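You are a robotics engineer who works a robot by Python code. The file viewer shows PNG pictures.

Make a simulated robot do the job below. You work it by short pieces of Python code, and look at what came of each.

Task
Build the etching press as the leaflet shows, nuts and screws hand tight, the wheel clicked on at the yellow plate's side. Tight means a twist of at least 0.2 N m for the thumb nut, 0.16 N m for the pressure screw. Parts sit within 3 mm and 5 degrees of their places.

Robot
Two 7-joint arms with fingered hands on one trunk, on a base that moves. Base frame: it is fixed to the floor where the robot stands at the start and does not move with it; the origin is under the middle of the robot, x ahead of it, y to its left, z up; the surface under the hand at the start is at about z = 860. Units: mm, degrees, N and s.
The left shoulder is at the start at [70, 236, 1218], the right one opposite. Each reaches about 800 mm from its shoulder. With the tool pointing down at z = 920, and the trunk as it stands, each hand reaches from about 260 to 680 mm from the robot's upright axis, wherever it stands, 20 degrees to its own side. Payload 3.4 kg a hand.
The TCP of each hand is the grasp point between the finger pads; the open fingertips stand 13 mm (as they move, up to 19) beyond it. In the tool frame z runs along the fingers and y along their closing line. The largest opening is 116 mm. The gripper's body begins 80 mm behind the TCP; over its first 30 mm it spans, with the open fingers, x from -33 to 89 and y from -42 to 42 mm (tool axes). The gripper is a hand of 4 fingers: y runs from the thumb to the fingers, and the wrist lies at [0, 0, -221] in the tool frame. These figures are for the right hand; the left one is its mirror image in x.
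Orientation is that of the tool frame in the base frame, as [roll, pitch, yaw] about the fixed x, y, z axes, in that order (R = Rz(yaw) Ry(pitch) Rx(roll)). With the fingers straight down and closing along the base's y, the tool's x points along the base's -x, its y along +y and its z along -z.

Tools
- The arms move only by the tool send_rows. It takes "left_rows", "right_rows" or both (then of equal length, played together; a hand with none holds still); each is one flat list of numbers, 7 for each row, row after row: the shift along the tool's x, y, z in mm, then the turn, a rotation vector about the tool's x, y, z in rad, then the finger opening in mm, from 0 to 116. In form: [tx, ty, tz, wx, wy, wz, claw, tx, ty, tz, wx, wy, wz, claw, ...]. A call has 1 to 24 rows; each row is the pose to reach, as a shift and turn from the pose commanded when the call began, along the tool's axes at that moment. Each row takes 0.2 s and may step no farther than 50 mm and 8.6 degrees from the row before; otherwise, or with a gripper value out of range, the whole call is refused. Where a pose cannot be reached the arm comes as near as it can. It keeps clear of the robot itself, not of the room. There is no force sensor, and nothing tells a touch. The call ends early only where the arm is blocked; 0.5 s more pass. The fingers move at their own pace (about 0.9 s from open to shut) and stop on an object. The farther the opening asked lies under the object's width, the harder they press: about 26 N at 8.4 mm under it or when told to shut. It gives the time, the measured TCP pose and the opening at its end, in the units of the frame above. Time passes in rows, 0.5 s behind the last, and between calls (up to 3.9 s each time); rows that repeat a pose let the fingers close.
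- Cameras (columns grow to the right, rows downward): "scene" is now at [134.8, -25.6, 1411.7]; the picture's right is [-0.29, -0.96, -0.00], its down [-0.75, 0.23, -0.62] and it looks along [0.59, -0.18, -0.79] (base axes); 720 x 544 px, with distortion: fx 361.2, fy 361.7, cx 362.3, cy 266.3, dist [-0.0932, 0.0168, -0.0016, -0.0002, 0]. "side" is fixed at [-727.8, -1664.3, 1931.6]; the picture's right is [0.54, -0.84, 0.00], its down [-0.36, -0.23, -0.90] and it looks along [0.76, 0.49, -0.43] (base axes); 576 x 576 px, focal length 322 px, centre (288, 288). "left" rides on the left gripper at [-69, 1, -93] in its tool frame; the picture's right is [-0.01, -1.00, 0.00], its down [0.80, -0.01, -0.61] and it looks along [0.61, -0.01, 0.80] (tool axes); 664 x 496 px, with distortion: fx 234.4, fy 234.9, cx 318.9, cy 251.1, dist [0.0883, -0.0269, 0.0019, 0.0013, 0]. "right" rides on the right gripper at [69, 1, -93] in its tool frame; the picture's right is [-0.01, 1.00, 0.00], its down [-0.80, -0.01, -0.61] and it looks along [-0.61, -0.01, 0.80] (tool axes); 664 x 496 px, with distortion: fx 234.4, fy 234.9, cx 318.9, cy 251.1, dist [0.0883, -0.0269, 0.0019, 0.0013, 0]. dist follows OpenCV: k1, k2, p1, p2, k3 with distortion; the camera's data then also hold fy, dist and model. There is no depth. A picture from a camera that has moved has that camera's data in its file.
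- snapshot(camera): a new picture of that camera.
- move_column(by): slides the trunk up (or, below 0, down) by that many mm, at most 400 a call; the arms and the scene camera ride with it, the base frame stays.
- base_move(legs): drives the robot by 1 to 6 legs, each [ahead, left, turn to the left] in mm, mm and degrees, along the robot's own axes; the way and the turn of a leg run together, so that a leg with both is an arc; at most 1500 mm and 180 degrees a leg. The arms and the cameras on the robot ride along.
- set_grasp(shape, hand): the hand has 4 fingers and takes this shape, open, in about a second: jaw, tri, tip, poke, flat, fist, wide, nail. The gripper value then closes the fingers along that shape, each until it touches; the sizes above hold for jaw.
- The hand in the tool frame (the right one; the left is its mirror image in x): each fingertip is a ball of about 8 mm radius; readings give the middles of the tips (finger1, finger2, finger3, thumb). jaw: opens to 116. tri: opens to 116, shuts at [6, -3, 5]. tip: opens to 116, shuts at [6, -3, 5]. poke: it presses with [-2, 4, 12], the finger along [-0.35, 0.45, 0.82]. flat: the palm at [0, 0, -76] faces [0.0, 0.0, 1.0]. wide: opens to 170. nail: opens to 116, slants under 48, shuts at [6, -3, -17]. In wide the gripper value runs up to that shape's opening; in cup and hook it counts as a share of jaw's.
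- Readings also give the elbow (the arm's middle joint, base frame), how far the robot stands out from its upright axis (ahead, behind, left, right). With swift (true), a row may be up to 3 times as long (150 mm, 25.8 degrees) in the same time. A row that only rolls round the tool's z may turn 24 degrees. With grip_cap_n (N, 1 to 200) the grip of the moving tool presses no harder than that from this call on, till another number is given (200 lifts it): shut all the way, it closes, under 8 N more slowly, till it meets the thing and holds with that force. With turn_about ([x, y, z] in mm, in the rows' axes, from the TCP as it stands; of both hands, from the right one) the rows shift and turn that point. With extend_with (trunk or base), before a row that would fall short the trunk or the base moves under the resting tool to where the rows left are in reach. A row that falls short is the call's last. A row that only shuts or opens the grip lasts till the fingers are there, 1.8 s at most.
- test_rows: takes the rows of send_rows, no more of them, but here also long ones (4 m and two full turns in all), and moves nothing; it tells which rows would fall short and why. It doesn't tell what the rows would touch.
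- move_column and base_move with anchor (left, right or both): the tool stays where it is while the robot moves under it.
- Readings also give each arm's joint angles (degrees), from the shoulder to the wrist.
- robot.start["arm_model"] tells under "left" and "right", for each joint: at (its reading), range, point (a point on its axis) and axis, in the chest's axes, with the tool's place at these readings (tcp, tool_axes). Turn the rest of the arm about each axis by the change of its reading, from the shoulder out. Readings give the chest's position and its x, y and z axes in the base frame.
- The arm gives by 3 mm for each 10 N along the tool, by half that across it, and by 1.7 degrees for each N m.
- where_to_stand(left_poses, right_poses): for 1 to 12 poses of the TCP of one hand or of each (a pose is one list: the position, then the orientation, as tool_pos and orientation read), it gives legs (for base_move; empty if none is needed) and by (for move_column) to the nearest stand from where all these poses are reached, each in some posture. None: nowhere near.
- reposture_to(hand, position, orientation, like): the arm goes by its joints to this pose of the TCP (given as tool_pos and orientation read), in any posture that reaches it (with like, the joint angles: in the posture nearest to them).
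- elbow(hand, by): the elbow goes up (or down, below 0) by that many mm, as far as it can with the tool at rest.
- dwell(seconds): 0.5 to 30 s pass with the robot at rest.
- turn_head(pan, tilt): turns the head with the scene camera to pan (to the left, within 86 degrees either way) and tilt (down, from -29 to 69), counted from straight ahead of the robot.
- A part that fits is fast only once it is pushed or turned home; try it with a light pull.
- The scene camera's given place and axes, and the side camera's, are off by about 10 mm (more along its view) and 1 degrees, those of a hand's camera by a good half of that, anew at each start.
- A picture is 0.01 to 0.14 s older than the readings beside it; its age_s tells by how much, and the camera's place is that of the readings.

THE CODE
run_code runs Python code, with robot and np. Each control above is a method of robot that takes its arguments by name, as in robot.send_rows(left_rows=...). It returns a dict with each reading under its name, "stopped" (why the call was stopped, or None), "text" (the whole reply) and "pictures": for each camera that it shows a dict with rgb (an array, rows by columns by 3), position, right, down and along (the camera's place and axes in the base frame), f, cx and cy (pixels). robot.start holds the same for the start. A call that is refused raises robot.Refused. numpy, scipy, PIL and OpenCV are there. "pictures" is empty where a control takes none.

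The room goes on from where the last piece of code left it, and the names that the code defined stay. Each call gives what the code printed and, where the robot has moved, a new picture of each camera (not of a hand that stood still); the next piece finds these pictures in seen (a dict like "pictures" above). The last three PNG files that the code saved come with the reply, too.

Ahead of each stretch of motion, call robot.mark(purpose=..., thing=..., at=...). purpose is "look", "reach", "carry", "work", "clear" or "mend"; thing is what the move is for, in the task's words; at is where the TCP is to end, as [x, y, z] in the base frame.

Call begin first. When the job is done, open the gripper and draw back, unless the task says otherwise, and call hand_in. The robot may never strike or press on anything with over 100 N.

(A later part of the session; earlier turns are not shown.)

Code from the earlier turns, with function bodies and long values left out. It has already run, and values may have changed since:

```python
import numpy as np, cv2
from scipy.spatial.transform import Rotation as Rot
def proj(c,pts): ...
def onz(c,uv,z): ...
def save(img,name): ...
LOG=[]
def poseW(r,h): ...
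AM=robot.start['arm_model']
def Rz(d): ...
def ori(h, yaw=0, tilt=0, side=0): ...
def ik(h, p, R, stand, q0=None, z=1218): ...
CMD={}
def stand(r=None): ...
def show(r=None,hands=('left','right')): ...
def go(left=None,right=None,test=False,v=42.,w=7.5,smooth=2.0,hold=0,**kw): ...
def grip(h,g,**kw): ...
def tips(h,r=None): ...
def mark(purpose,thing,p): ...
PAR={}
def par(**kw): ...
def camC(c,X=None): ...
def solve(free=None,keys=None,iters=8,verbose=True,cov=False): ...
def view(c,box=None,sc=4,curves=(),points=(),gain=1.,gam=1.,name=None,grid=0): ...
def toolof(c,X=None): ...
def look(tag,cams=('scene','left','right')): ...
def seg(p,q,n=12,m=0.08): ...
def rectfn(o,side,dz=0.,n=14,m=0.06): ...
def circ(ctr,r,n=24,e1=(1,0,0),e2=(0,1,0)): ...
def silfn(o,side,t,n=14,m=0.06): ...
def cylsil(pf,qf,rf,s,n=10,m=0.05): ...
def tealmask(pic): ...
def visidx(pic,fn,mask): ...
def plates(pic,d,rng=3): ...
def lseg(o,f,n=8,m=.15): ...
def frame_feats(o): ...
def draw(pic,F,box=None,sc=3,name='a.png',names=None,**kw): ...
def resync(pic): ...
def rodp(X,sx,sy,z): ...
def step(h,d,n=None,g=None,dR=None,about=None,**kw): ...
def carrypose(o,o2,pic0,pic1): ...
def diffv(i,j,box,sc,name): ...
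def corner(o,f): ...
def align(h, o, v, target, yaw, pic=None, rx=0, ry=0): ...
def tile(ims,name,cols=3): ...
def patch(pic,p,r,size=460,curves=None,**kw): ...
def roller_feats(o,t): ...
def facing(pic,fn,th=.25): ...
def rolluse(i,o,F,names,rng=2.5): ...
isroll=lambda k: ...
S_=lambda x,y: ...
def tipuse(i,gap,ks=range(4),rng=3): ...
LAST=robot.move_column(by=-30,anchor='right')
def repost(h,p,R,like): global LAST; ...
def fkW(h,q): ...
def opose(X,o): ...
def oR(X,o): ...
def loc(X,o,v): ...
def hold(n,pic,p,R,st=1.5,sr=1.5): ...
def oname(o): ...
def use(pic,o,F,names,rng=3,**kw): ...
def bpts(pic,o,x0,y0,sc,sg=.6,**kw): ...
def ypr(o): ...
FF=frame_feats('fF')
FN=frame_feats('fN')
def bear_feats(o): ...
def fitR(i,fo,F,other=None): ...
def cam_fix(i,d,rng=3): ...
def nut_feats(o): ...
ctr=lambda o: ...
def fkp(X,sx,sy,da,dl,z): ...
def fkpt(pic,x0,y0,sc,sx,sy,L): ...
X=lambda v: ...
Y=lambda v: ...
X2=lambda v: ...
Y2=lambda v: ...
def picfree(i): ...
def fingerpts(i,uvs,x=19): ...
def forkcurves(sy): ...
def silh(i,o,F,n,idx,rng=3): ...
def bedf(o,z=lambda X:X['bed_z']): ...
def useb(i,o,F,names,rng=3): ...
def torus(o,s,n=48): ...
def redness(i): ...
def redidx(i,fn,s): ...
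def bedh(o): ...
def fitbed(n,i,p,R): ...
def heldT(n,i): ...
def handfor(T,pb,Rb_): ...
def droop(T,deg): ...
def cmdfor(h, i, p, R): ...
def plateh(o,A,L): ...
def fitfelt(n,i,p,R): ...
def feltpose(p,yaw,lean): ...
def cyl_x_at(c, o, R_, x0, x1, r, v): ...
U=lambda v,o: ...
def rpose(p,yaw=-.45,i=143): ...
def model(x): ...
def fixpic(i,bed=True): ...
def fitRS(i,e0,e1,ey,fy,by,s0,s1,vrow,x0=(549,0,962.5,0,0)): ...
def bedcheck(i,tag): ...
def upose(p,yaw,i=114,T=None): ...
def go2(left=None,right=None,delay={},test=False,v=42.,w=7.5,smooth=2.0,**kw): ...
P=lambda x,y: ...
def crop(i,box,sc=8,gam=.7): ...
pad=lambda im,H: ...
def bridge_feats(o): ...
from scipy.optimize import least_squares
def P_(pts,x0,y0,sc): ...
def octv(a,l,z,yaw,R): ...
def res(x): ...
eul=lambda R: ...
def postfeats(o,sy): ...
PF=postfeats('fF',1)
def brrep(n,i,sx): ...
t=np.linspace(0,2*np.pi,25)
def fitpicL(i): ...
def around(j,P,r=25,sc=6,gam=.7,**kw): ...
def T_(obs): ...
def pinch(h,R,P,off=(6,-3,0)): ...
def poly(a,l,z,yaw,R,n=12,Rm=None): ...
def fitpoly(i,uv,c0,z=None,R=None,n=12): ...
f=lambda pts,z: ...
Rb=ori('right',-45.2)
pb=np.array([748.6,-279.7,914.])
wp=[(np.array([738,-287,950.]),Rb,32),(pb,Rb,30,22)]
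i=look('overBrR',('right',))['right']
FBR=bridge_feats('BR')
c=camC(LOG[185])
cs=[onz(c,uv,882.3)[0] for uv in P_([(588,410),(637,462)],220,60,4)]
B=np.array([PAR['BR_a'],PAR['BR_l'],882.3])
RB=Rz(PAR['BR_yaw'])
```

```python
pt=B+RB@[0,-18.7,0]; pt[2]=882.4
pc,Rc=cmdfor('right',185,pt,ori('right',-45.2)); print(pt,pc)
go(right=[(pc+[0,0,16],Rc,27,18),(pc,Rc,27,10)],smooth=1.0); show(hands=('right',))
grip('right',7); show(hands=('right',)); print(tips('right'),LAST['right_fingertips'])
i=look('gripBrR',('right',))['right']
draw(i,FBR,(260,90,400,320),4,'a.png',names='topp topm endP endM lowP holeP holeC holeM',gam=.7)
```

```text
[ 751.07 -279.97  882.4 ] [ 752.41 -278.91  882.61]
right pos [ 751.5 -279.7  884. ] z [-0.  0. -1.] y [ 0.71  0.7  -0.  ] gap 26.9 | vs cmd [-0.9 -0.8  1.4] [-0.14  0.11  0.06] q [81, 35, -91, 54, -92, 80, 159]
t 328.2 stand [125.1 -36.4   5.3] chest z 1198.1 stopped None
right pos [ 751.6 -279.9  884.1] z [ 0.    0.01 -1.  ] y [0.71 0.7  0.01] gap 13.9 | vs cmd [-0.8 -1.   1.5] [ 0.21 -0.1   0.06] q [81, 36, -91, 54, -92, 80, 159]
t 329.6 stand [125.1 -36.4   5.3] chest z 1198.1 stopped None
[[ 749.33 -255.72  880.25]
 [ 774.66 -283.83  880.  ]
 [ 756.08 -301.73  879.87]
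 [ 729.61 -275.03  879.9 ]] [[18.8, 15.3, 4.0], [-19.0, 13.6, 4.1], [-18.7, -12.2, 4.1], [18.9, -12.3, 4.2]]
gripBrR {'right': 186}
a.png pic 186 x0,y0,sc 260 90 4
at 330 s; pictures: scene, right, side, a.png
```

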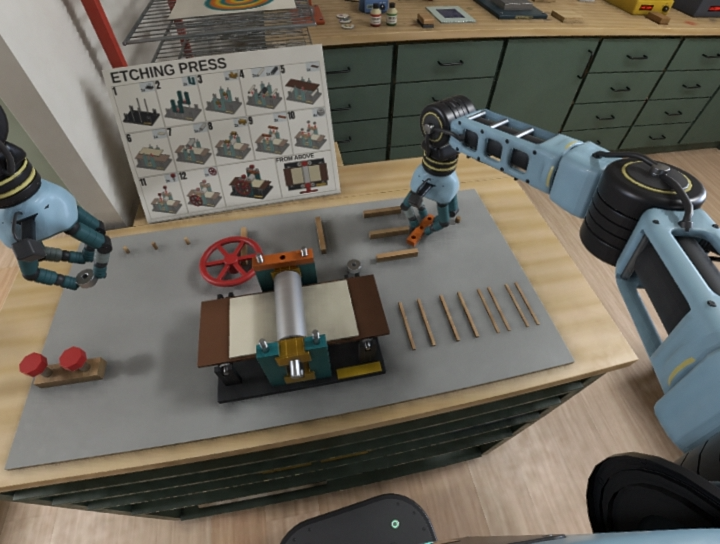

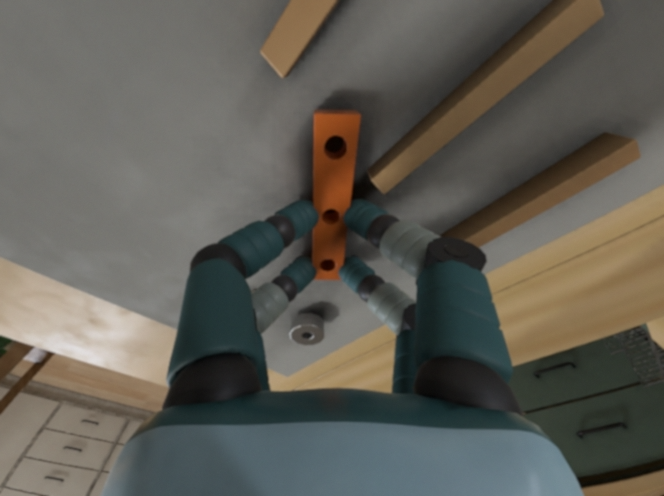

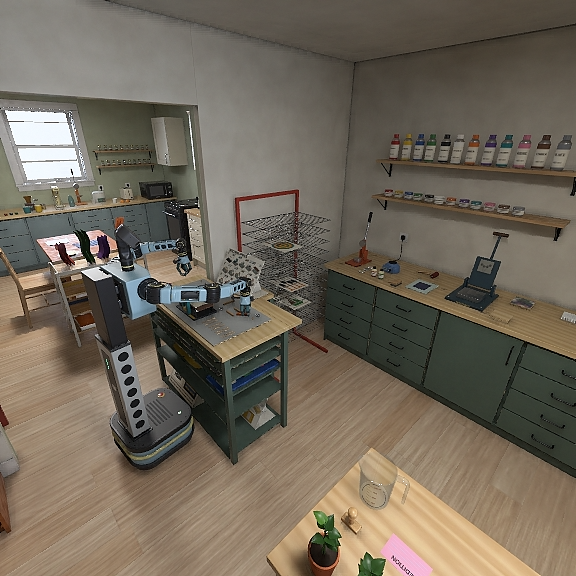

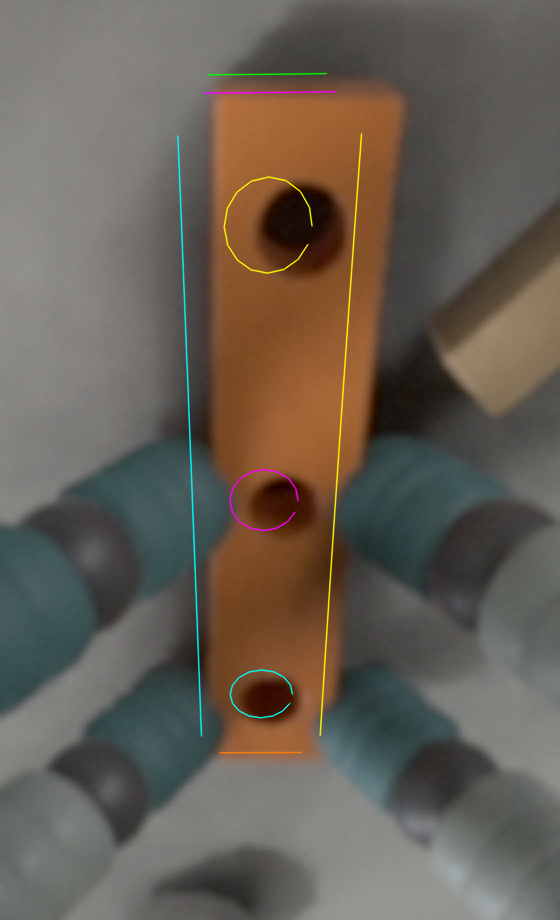

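```python
hold('BRh',186,B+RB@[2.2,-.5,0],Rz(43))
FH=bridge_feats(('BRh',186)); BN2='topPp topPm endP endM lowP holeP holeC holeM'
FH['sidep']=lseg(('BRh',186),lambda X:([X['br_T']/2,12,0],[X['br_T']/2,28,0]),6,.05)
FH['sidem']=lseg(('BRh',186),lambda X:([-X['br_T']/2,12,0],[-X['br_T']/2,28,0]),6,.05)
for rng in (4,2):
    use(186,('BRh',186),FH,'topPp topPm sidep sidem endP endM holeP holeC holeM',rng)
    solve(free=lambda k:k.startswith('BRh_'))
print(loc(PAR,('BRh',186),[0,0,0]),eul(oR(PAR,('BRh',186))),toolof(LOG[186])[0])
draw(186,FH,(260,90,400,320),4,'a.png',names=BN2,gam=.7)
TB=heldT('BRh',186); print(TB[0])
cN=(rodp(PAR,-1,1,0)+rodp(PAR,-1,-1,0))/2
ph,Rh=handfor(TB,[cN[0],cN[1],1011.4+12.6+4.5],Rz(179.8)); print(ph,Rot.from_matrix(Rh@ori('right',90).T).as_rotvec(degrees=True))
```

```text
rms px 0.358 n 6
rms px 0.354 n 6
[ 739.67 -265.06  882.49] [ 0.21  0.05 43.12] [ 752.06 -280.    883.63]
a.png pic 186 x0,y0,sc 260 90 4
[19.33  1.65  1.23]
[ 482.25   20.2  1029.71] [-0.03  0.31  1.26]
at 330 s; pictures: a.png
```

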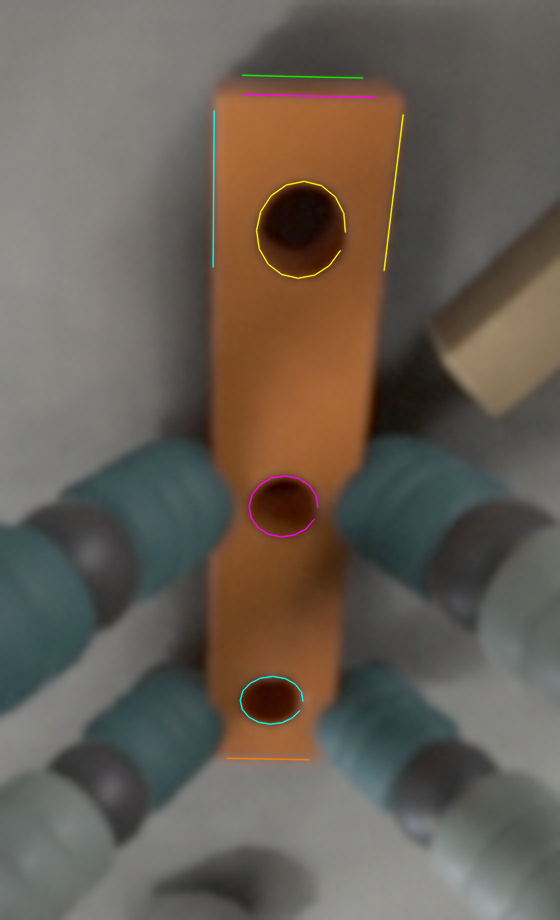

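```python
Rh=ori('right',91.1); ph=np.array([482.9,20.9,1029.5])
mark('carry','bridge',[482.3,20.2,998.6])
pc=CMD['right'][0]
wp=[(pc+[0,0,35],None,7,20),(np.array([630,-170,1042.]),ori('right',20),7),(np.array([ph[0],ph[1],1042.]),Rh,7,35),(ph,Rh,7,8)]
r=go(right=wp,test=True)
if 'every row is in reach' in r['text']:
    go(right=wp); show(hands=('right',))
    i=look('hoverBrR',('right',))['right']
    FH=bridge_feats(('BRh',i))
    draw(i,FH,(240,70,420,320),4,'a.png',names=BN2,gam=.7)
```

```text
every row is in reach
right fingertips at the last pose, as now bent (base frame): [[454.0, -112.0, 1026.0], [464.0, -75.0, 1026.0], [490.0, -81.0, 1026.0], [480.0, -118.0, 1026.0]]
right pos [ 481.6   20.1 1030.5] z [ 0.  0. -1.] y [-1.   -0.02 -0.  ] gap 13.9 | vs cmd [-1.3 -0.8  1. ] [ 0.1 -0.2 -0. ] q [95, 16, -85, 107, -84, 94, 96]
t 336.0 stand [125.1 -36.4   5.3] chest z 1196.1 stopped None
hoverBrR {'right': 187}
a.png pic 187 x0,y0,sc 240 70 4
at 336 s; pictures: scene, right, side, a.png
```

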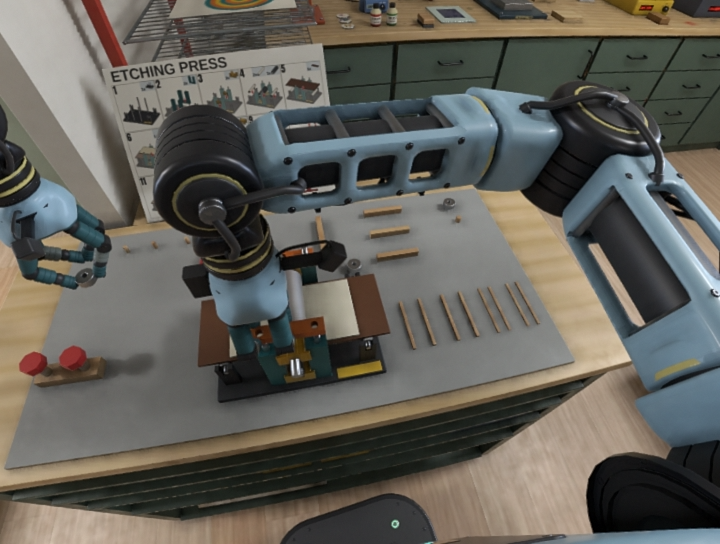

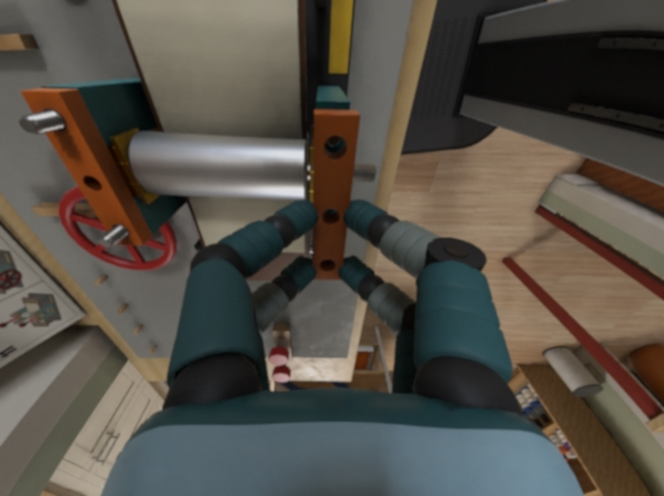

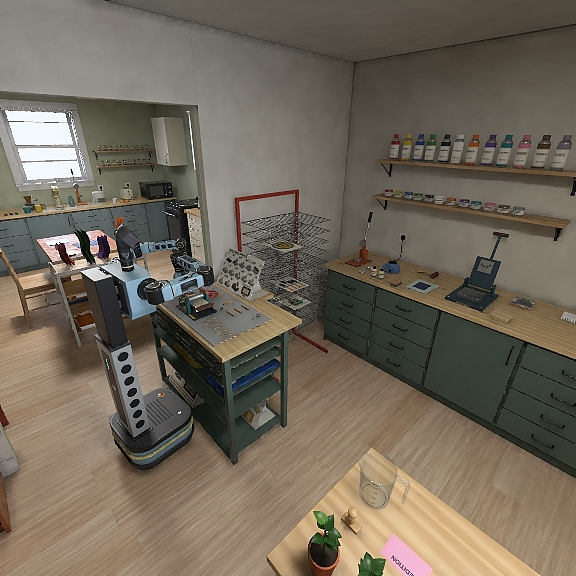

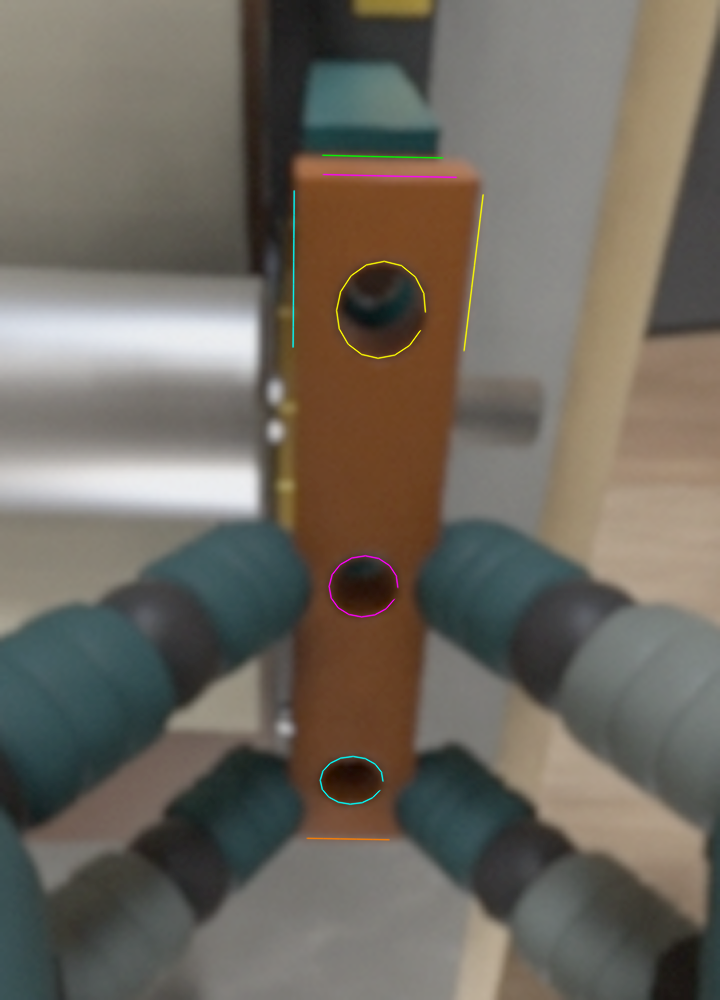

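```python
i=176
for rng in (3,2):
    use(i,'fF',PF,'vF vN',rng); use(i,'fN',FN,'topFL topOL topIL topNL topNR',rng); use(i,'fF',FF,'vONL vOFL',rng); plates(i,dict(base='F'))
    solve(free=picfree(i))
par(BF_a=(617.1,1),BF_l=(0.3,1),BF_z=(997.3,.3),BF_yaw=(-0.2,.7))
FBF=bridge_feats('BF')
for rng in (3,2):
    use(i,'BF',FBF,'topp topm endP endM holeC',rng); solve(free=lambda k:k.startswith('BF_'))
print({k:round(float(PAR[k]),2) for k in PAR if k.startswith('BF_')})
PN=postfeats('fN',-1)
i=187
for rng in (3.5,2):
    use(i,'fN',FN,'topOR',rng); use(i,'fN',PN,'vF vN',rng); use(i,'BF',FBF,'topp topm endM holeC',rng); plates(i,dict(yel='N',base='N'))
    solve(free=picfree(i))
FH=bridge_feats(('BRh',i)); use(i,('BRh',i),FH,'topPp topPm topCp topCm endP endM holeC holeM'.replace(' topCp topCm',''),2); solve(free=lambda k:k.startswith('BRh_'))
brrep('BRh',i,-1)
rc=[rodp(PAR,sx,sy,1011.4)+np.c_[3.2*np.cos(t),3.2*np.sin(t),0*t] for sx,sy in((1,1),(1,-1),(-1,-1))]
cv=[f(PAR,None) for f in (FN['topOR'],PN['sF'],PN['sN'],PN['vF'],PN['vN'])]+rc
save(np.hstack([view(i,(305,75,370,170),9,curves=cv,gam=.55),view(i,(10,75,170,289),4,curves=rc+[FBF[n](PAR,None) for n in 'topp topm endM endP holeC'.split()],gam=.6)[:855]]),'a.png')
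```

```text
rms px 0.774 n 6
rms px 0.52 n 6
rms px 1.352 n 4
rms px 0.631 n 4
{'BF_a': 617.35, 'BF_l': 0.16, 'BF_z': 997.34, 'BF_yaw': -0.13}
rms px 1.181 n 6
rms px 0.515 n 6
rms px 0.444 n 6
hole bottom [ 480.94  -30.99 1015.43] minus rod [0.03 0.34 4.03]
hole bottom [ 481.47   33.11 1015.88] minus rod [0.35 0.12 4.48]
eul [ -0.41   0.52 179.52] tool [ 482.42   20.06 1029.97] cmd [ 482.9   20.9 1029.5]
at 336 s; pictures: a.png
```

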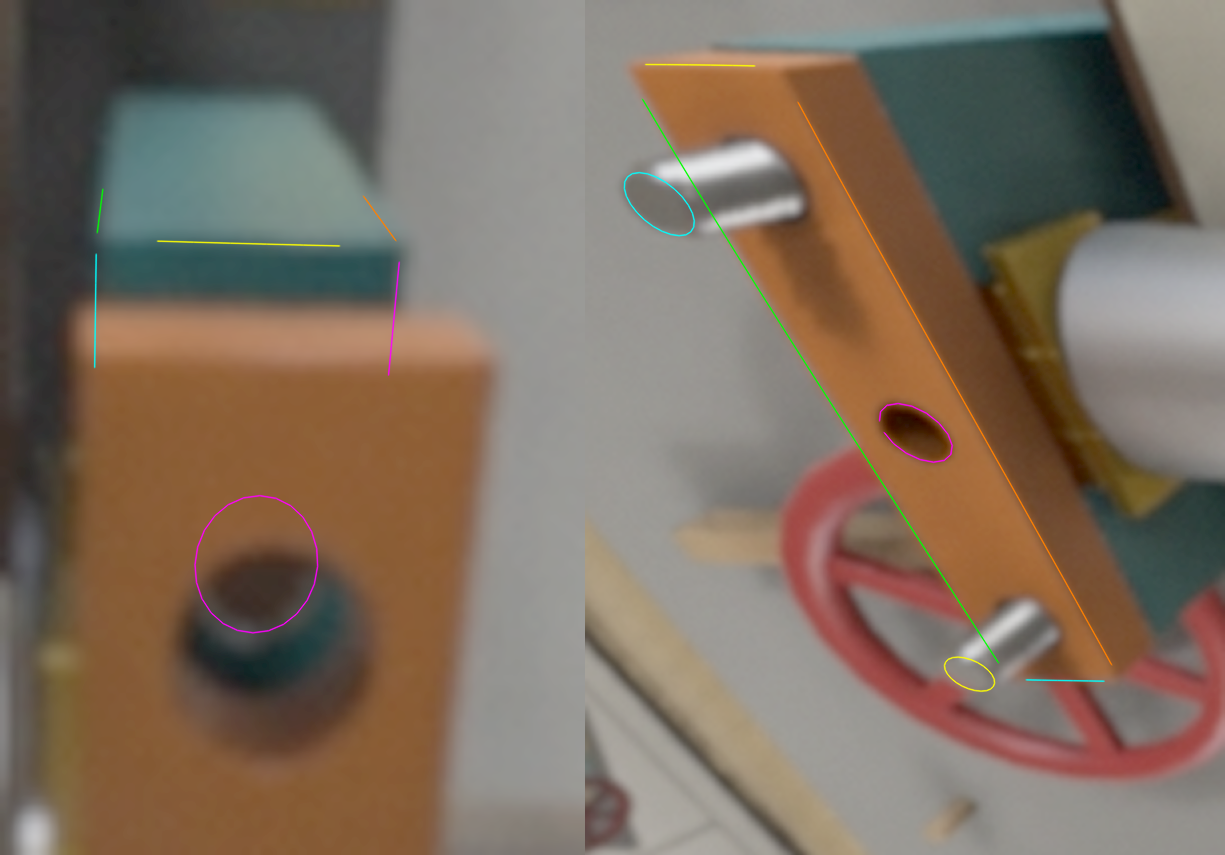

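```python
p=CMD['right'][0]+[-0.25,-0.2,0]; R=Rz(0.25)@CMD['right'][1]
go(right=[(p+[0,0,-2],R,7,2.5),(p+[0,0,-8.5],R,7,3.5)],smooth=0.5); show(hands=('right',))
pp,RR=poseW(LAST,'right'); e=Rot.from_matrix(RR@R.T).as_rotvec(degrees=True)
if pp[2]-CMD['right'][0][2]<2.0 and abs(e[0])<0.5:
    p2=p+[0,0,-31.2]
    go(right=[(p2+[0,0,5],R,7,9),(p2,R,7,4)],smooth=1.0); show(hands=('right',))
i=look('seatBrR',('right',))['right']
FH=bridge_feats(('BRh',i)); draw(i,FH,(240,70,420,320),4,'a.png',names=BN2,gam=.7); print(loc(PAR,('BRh',i),[0,0,0]))
```

```text
right pos [ 483.2   20.9 1021.1] z [ 0.  0. -1.] y [-1.   -0.02 -0.  ] gap 13.9 | vs cmd [0.5 0.2 0.1] [ 0.1  -0.2  -0.25] q [95, 16, -86, 107, -84, 94, 96]
t 337.4 stand [125.1 -36.4   5.3] chest z 1196.1 stopped None
right pos [482.5  19.7 998.5] z [ 0.  0. -1.] y [-1.   -0.02 -0.  ] gap 14.2 | vs cmd [-0.2 -1.   0.2] [ 0.1  -0.2  -0.25] q [93, 16, -88, 108, -87, 92, 96]
t 339.1 stand [125.1 -36.4   5.3] chest z 1196.1 stopped None
seatBrR {'right': 188}
a.png pic 188 x0,y0,sc 240 70 4
[481.26   0.7  997.05]
at 339 s; pictures: scene, right, side, a.png
```

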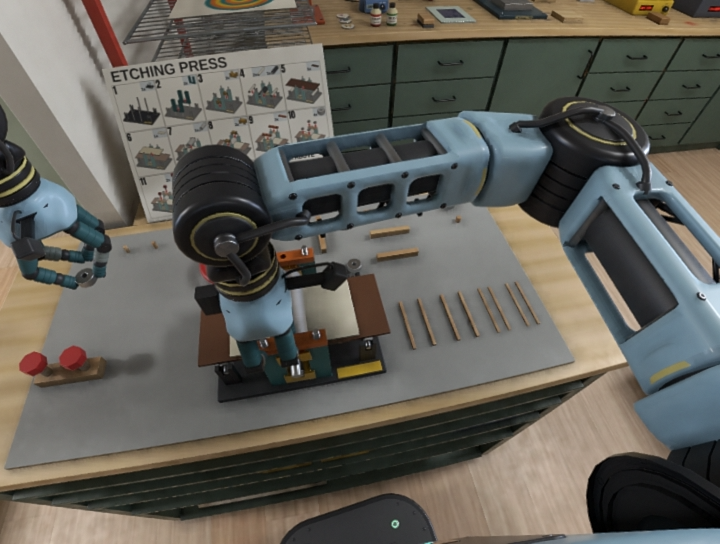

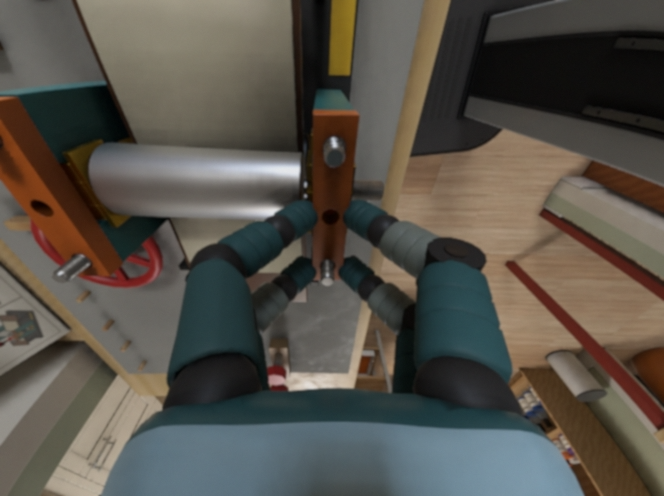

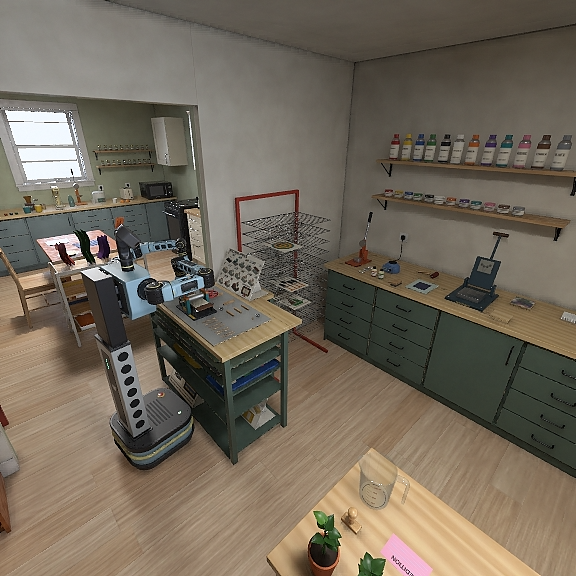

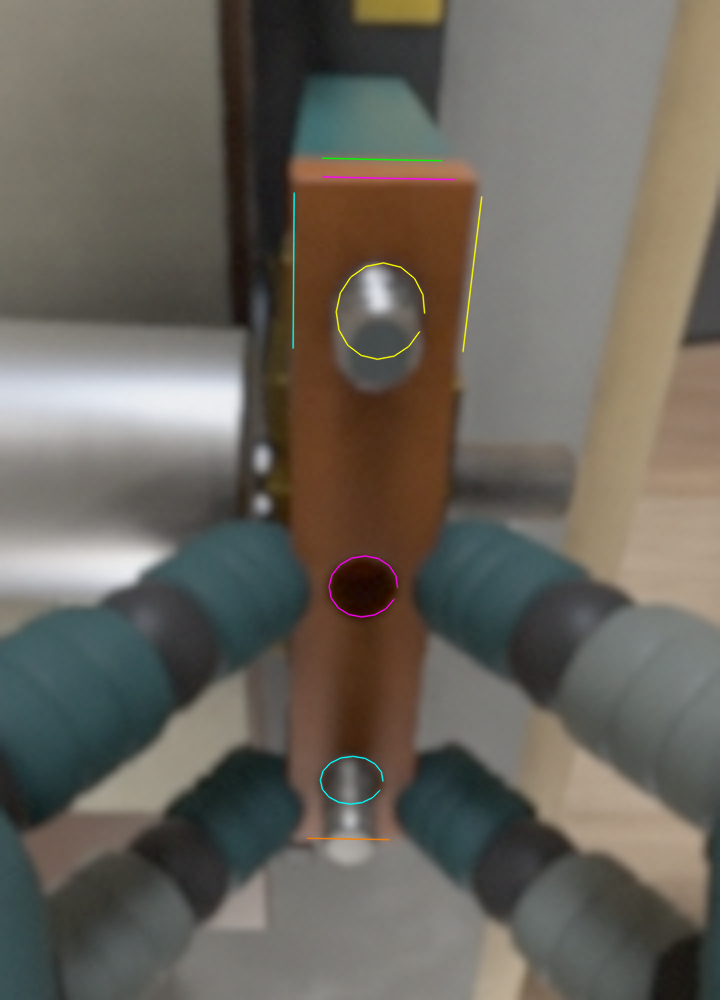

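```python
p=CMD['right'][0]; R=CMD['right'][1]
mark('clear','bridge',p+[0,0,42])
grip('right',30)
go(right=[(p+[0,0,42],R,36,22)],smooth=1.0); show(hands=('right',))
I=look('relBrR',('right','left'))
view(I['left'],(275,165,355,248),11,name='a.png',gam=.7);
```

```text
right pos [ 480.3   20.  1040.7] z [ 0.  0. -1.] y [-1.   -0.02 -0.  ] gap 36.5 | vs cmd [-2.3 -0.7  0.4] [ 0.1  -0.2  -0.25] q [96, 16, -84, 107, -82, 96, 96]
t 341.8 stand [125.1 -36.4   5.3] chest z 1196.1 stopped None
relBrR {'right': 189, 'left': 190}
a.png pic 190 x0,y0,sc 275 165 11
at 342 s; pictures: scene, right, side, a.png
```

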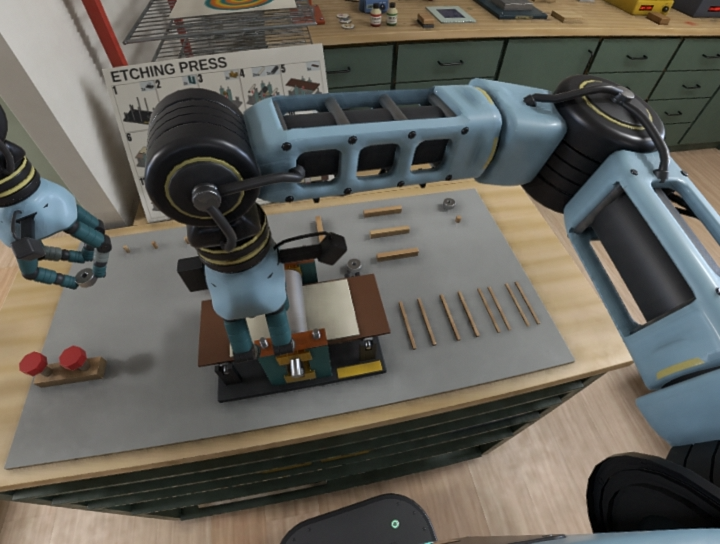

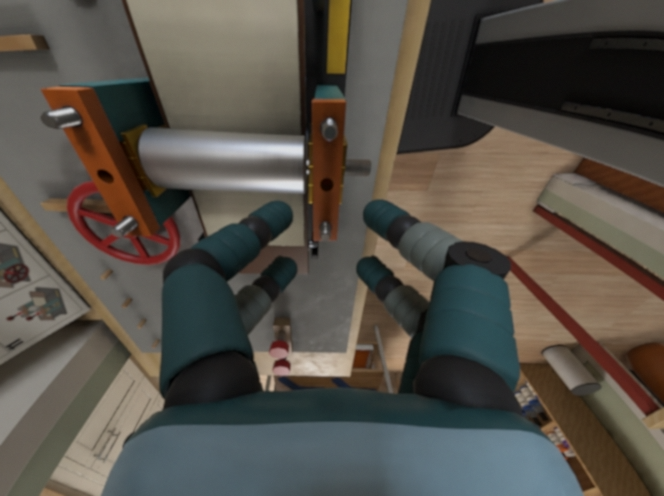

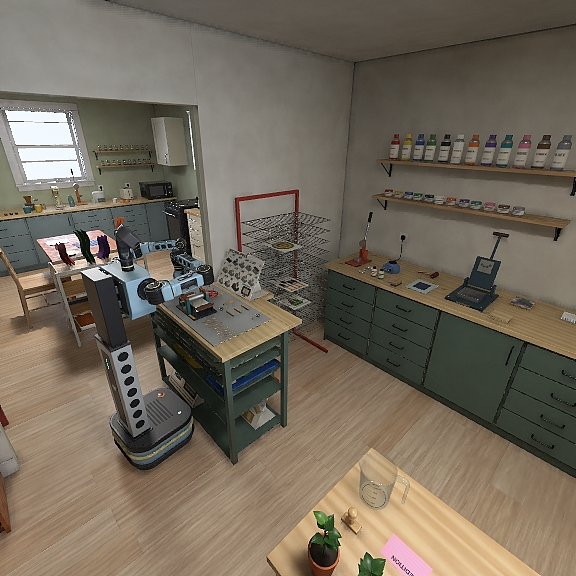

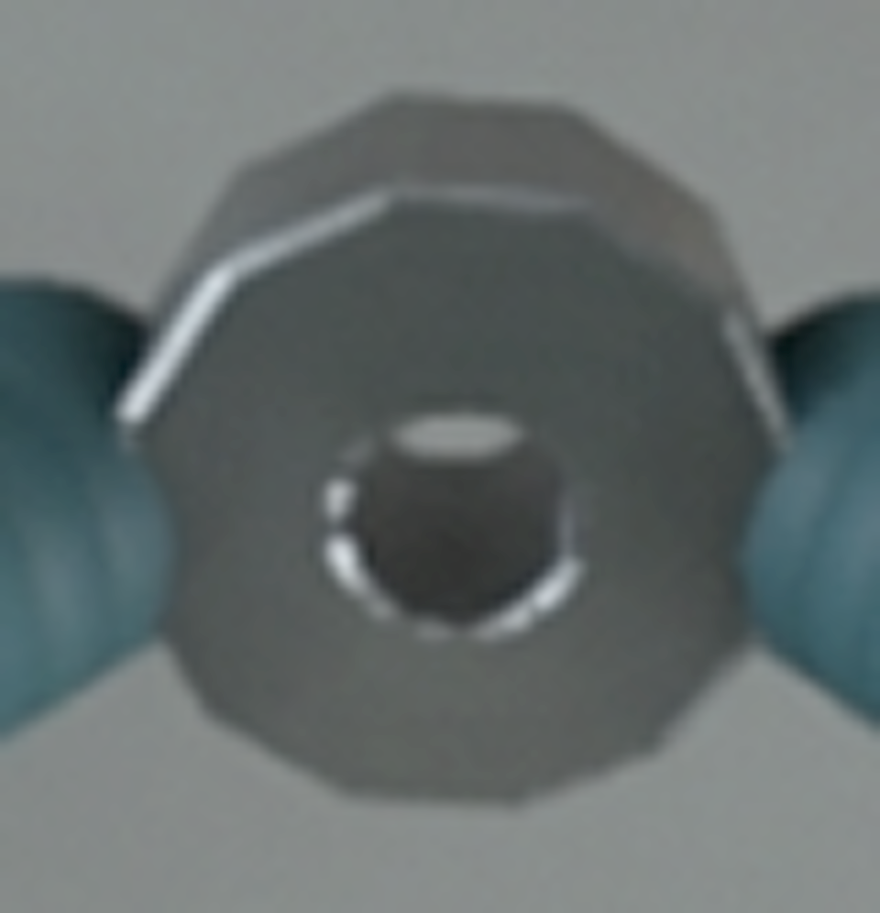

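```python
def nutV(x,R,H,b):
    Rm=Rot.from_euler('xy',x[4:6],degrees=True).as_matrix()
    return poly(0,0,0,x[3],R,12,Rm)+x[:3]-b*H*Rm[:,2], Rm
def fitnut(i,top,bot,c0,R=13.0,H=None,tilt=True,verbose=True):
    c=camC(LOG[i])
    def res(x):
        Hh=x[6] if H is None else H; r=[]
        for b,uv in((0,top),(1,bot)):
            V=proj(c,nutV(x,R,Hh,b)[0]); r+=[V[np.argmin(np.linalg.norm(V-q,axis=1))]-q for q in uv]
        return np.concatenate(r+[x[4:6]*(0.02 if tilt else 10),[(x[6]-13)*.01]])
    s=min((least_squares(res,[*c0,y,0,0,13],loss='soft_l1') for y in (0,10,20)),key=lambda s:s.cost); x=s.x
    p,Rt=toolof(LOG[i]); Rm=nutV(x,R,13,0)[1]; Hh=x[6] if H is None else H
    out=dict(top=Rt.T@(x[:3]-p),ax=Rt.T@Rm[:,2],bot=Rt.T@(x[:3]-Hh*Rm[:,2]-p),x=x)
    if verbose: print('nut',x.round(2),'rms',np.sqrt(np.mean(s.fun[:-3]**2)).round(2),'| tool: top',out['top'].round(2),'bot',out['bot'].round(2),'axis',out['ax'].round(3))
    return out
top=P_([(118,420),(222,272),(395,195),(588,208),(735,305),(795,450),(660,750),(522,803),(345,795),(208,712)],275,165,11)
bot=P_([(240,172),(393,92),(565,106),(712,208)],275,165,11)
p,R=toolof(LOG[190]); c0=p+R@[-19,0,-2]
for H in (None,12,13,14): HN=fitnut(190,top,bot,c0,H=H)
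HN=fitnut(190,top,bot,c0,tilt=False)
view(178,(275,165,355,248),11,name='a.png',gam=.6); view(179,(275,165,355,248),11,name='b.png',gam=.6);
```

```text
nut [ 607.63  262.07 1030.37    0.48   -1.62   -0.92    9.81] rms 0.43 | tool: top [-19.    -0.73  -1.21] bot [-18.96  -0.44   8.6 ] axis [-0.   -0.03 -1.  ]
nut [ 608.24  262.28 1029.22   30.55   -0.33   -3.4    13.  ] rms 0.55 | tool: top [-18.35  -0.73  -0.05] bot [-17.73  -0.44  11.93] axis [-0.05 -0.02 -1.  ]
nut [ 608.45  262.36 1028.8     0.56    0.13   -4.48   13.  ] rms 0.64 | tool: top [-18.13  -0.72   0.37] bot [-17.19  -0.43  13.33] axis [-0.07 -0.02 -1.  ]
nut [ 608.63  262.42 1028.45   30.57    0.56   -5.48   13.  ] rms 0.73 | tool: top [-17.95  -0.72   0.72] bot [-16.67  -0.42  14.66] axis [-0.09 -0.02 -1.  ]
nut [ 607.63  262.   1030.45   31.04   -0.01   -0.      9.76] rms 0.49 | tool: top [-19.02  -0.67  -1.28] bot [-19.04  -0.68   8.49] axis [ 0.  0. -1.]
a.png pic 178 x0,y0,sc 275 165 11
b.png pic 179 x0,y0,sc 275 165 11
at 342 s; pictures: a.png, b.png
```

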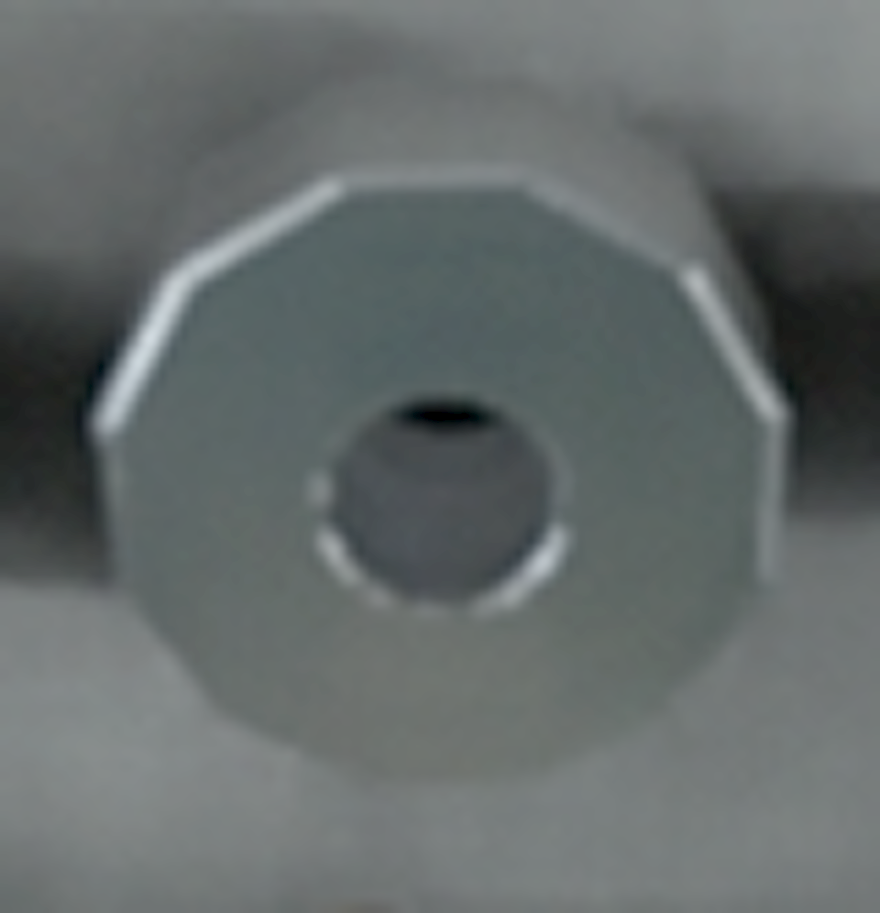

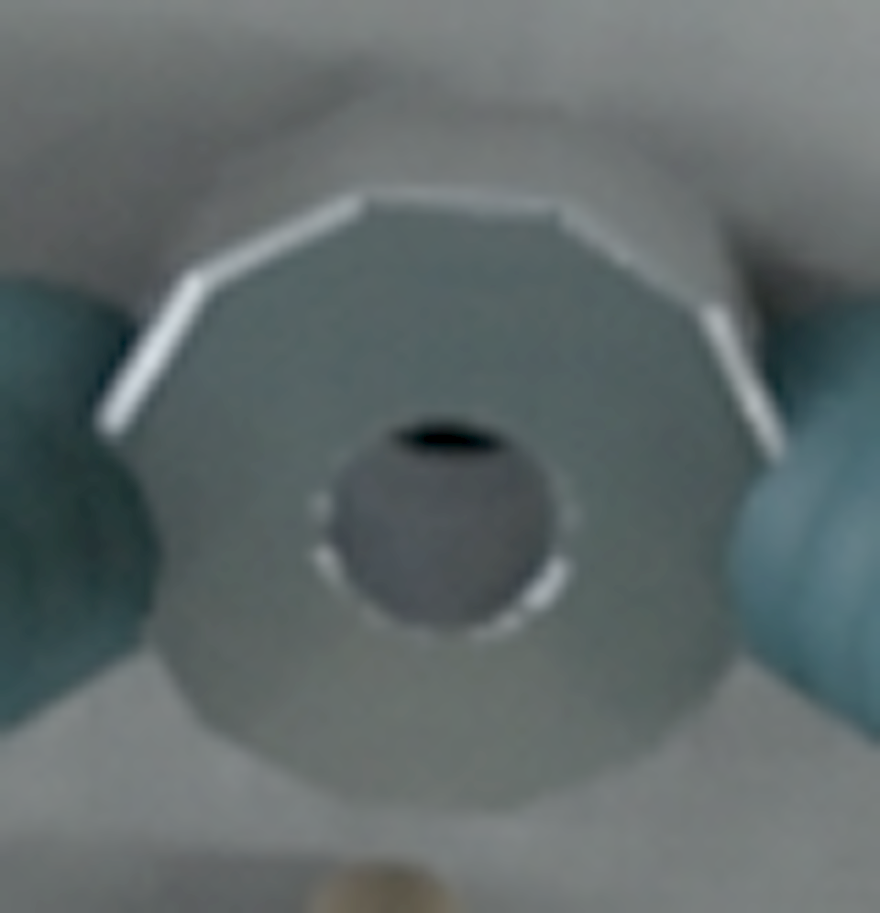

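```python
print(AM['left']['range'][6], AM['right']['range'][6])
offL=np.array([-19.0,-0.65,0])
rNL=rodp(PAR,-1,1,1011.4); rFL=rodp(PAR,1,1,1011.4); rNR=rodp(PAR,-1,-1,1011.4); rFR=rodp(PAR,1,-1,1011.4)
st=stand(); q0=np.array(LAST['left_joint angles'])
for yaw in (350,365,380):
    R=ori('left',yaw); p=rNL+[0,0,16]-R@offL
    print(yaw,ik('left',p,R,st,q0)[0].round())
q0=np.array([84,38,-91,58,-92,84,0.])
for yaw in (115,130,145):
    R=ori('right',yaw); p=np.array([797.2,-345.4,883])-R@[19,0,0]
    q,e=ik('right',p,R,st,q0); print(yaw,p.round(),q.round(),round(e,1))
R4=ori('right',128); p4=np.array([797.2,-345.4,915])-R4@[19,0,0]
wr=[(np.array([560,-130,1042.]),ori('right',100),38),(p4+[-15,5,40],R4,38),(p4,R4,38,22)]
go(right=wr+[(p4-[0,0,32],R4,36)],test=True)
```

```text
[-172.0, 172.0] [-172.0, 172.0]
350 [ 96.  26. -90. 113. -84.  90. 161.]
365 [ 118.   24. -111.  113.  -69.   72.  171.]
380 [ 141.   10. -133.  114.  -44.   52.  171.]
115 [ 789. -328.  883.] [ 78.  17. -91.  11. -87.  78. -26.] 1.2
130 [ 785. -331.  883.] [ 78.  23. -89.  21. -90.  78. -37.] 0.0
145 [ 782. -335.  883.] [ 78.  26. -90.  26. -90.  78. -50.] 0.0
every row is in reach
right fingertips at the last pose, as now bent (base frame): [[665.0, -539.0, 879.0], [650.0, -504.0, 878.0], [697.0, -484.0, 879.0], [712.0, -517.0, 879.0]]
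at 342 s; pictures: scene, side
```

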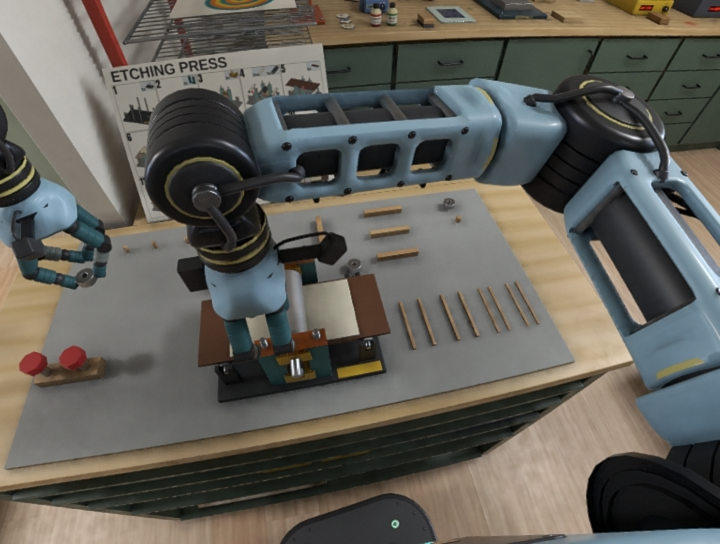

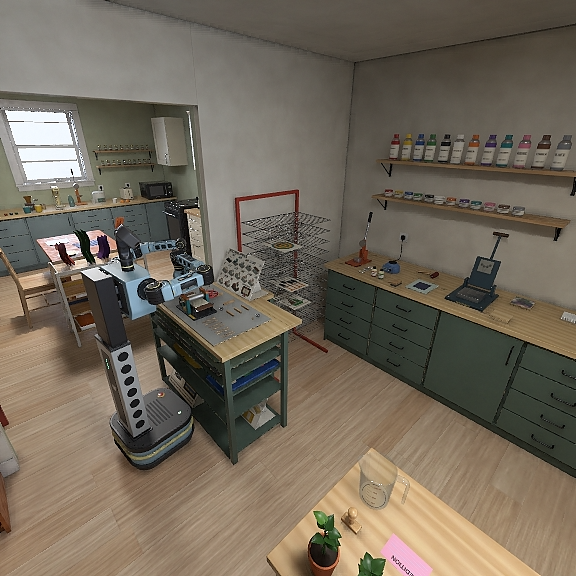

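```python
RL=ori('left',345); pL=rNL+[0,0,16.5]-RL@offL
wl=[(pL+[0,0,9],RL,16,35),(pL,RL,16,6)]
go2(left=wl,right=wr,delay={'left':4},test='print')
mark('carry','thumb nut',pL)
go2(left=wl,right=wr,delay={'left':4}); show(); print(LAST['left_fingertips'])
I=look('hoverNL')
view(I['left'],(160,60,480,380),3,name='a.png',gam=.7); view(I['right'],(260,130,400,270),6,name='b.png',gam=.7);
```

```text
[[626.0, 266.0, 1028.0], [487.0, 12.0, 1040.0]]
[[626.0, 266.0, 1028.0], [500.0, -13.0, 1041.0]]
[[626.0, 266.0, 1028.0], [518.0, -48.0, 1041.0]]
[[626.0, 266.0, 1028.0], [536.0, -83.0, 1041.0]]
[[623.0, 259.0, 1028.0], [556.0, -117.0, 1040.0]]
[[612.0, 239.0, 1029.0], [579.0, -147.0, 1034.0]]
[[597.0, 210.0, 1030.0], [607.0, -173.0, 1023.0]]
[[581.0, 181.0, 1031.0], [635.0, -199.0, 1011.0]]
[[566.0, 153.0, 1032.0], [663.0, -225.0, 1000.0]]
[[551.0, 124.0, 1033.0], [690.0, -251.0, 988.0]]
[[535.0, 95.0, 1034.0], [718.0, -277.0, 977.0]]
[[520.0, 66.0, 1035.0], [746.0, -302.0, 965.0]]
[[507.0, 41.0, 1036.0], [767.0, -321.0, 951.0]]
[[500.0, 29.0, 1033.0], [779.0, -328.0, 933.0]]
[[499.0, 27.0, 1029.0], [784.0, -330.0, 920.0]]
[[499.0, 27.0, 1028.0], [786.0, -330.0, 915.0]]
left pos [ 497.4   27.6 1029.1] z [-0. -0. -1.] y [-0.26 -0.97  0.  ] gap 21.6 | vs cmd [-1.9  0.1  1.2] [-0.19  0.05  0.1 ] q [97, 26, -87, 112, -82, 93, 156]
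right pos [ 785.  -330.   913.9] z [ 0.  0. -1.] y [-0.79 -0.61 -0.  ] gap 38.6 | vs cmd [-0.6  0.4 -1.1] [ 0.  -0.  -0.1] q [83, 28, -86, 30, -94, 85, -30]
t 346.6 stand [125.1 -36.4   5.3] chest z 1196.1 stopped None
[[-18.5, 15.8, 3.4], [18.9, 5.4, -0.4], [19.4, -1.6, -1.8], [-19.1, -17.9, 3.3]]
hoverNL {'scene': 191, 'left': 192, 'right': 193}
a.png pic 192 x0,y0,sc 160 60 3
b.png pic 193 x0,y0,sc 260 130 6
at 347 s; pictures: scene, right, left, side, a.png, b.png
```

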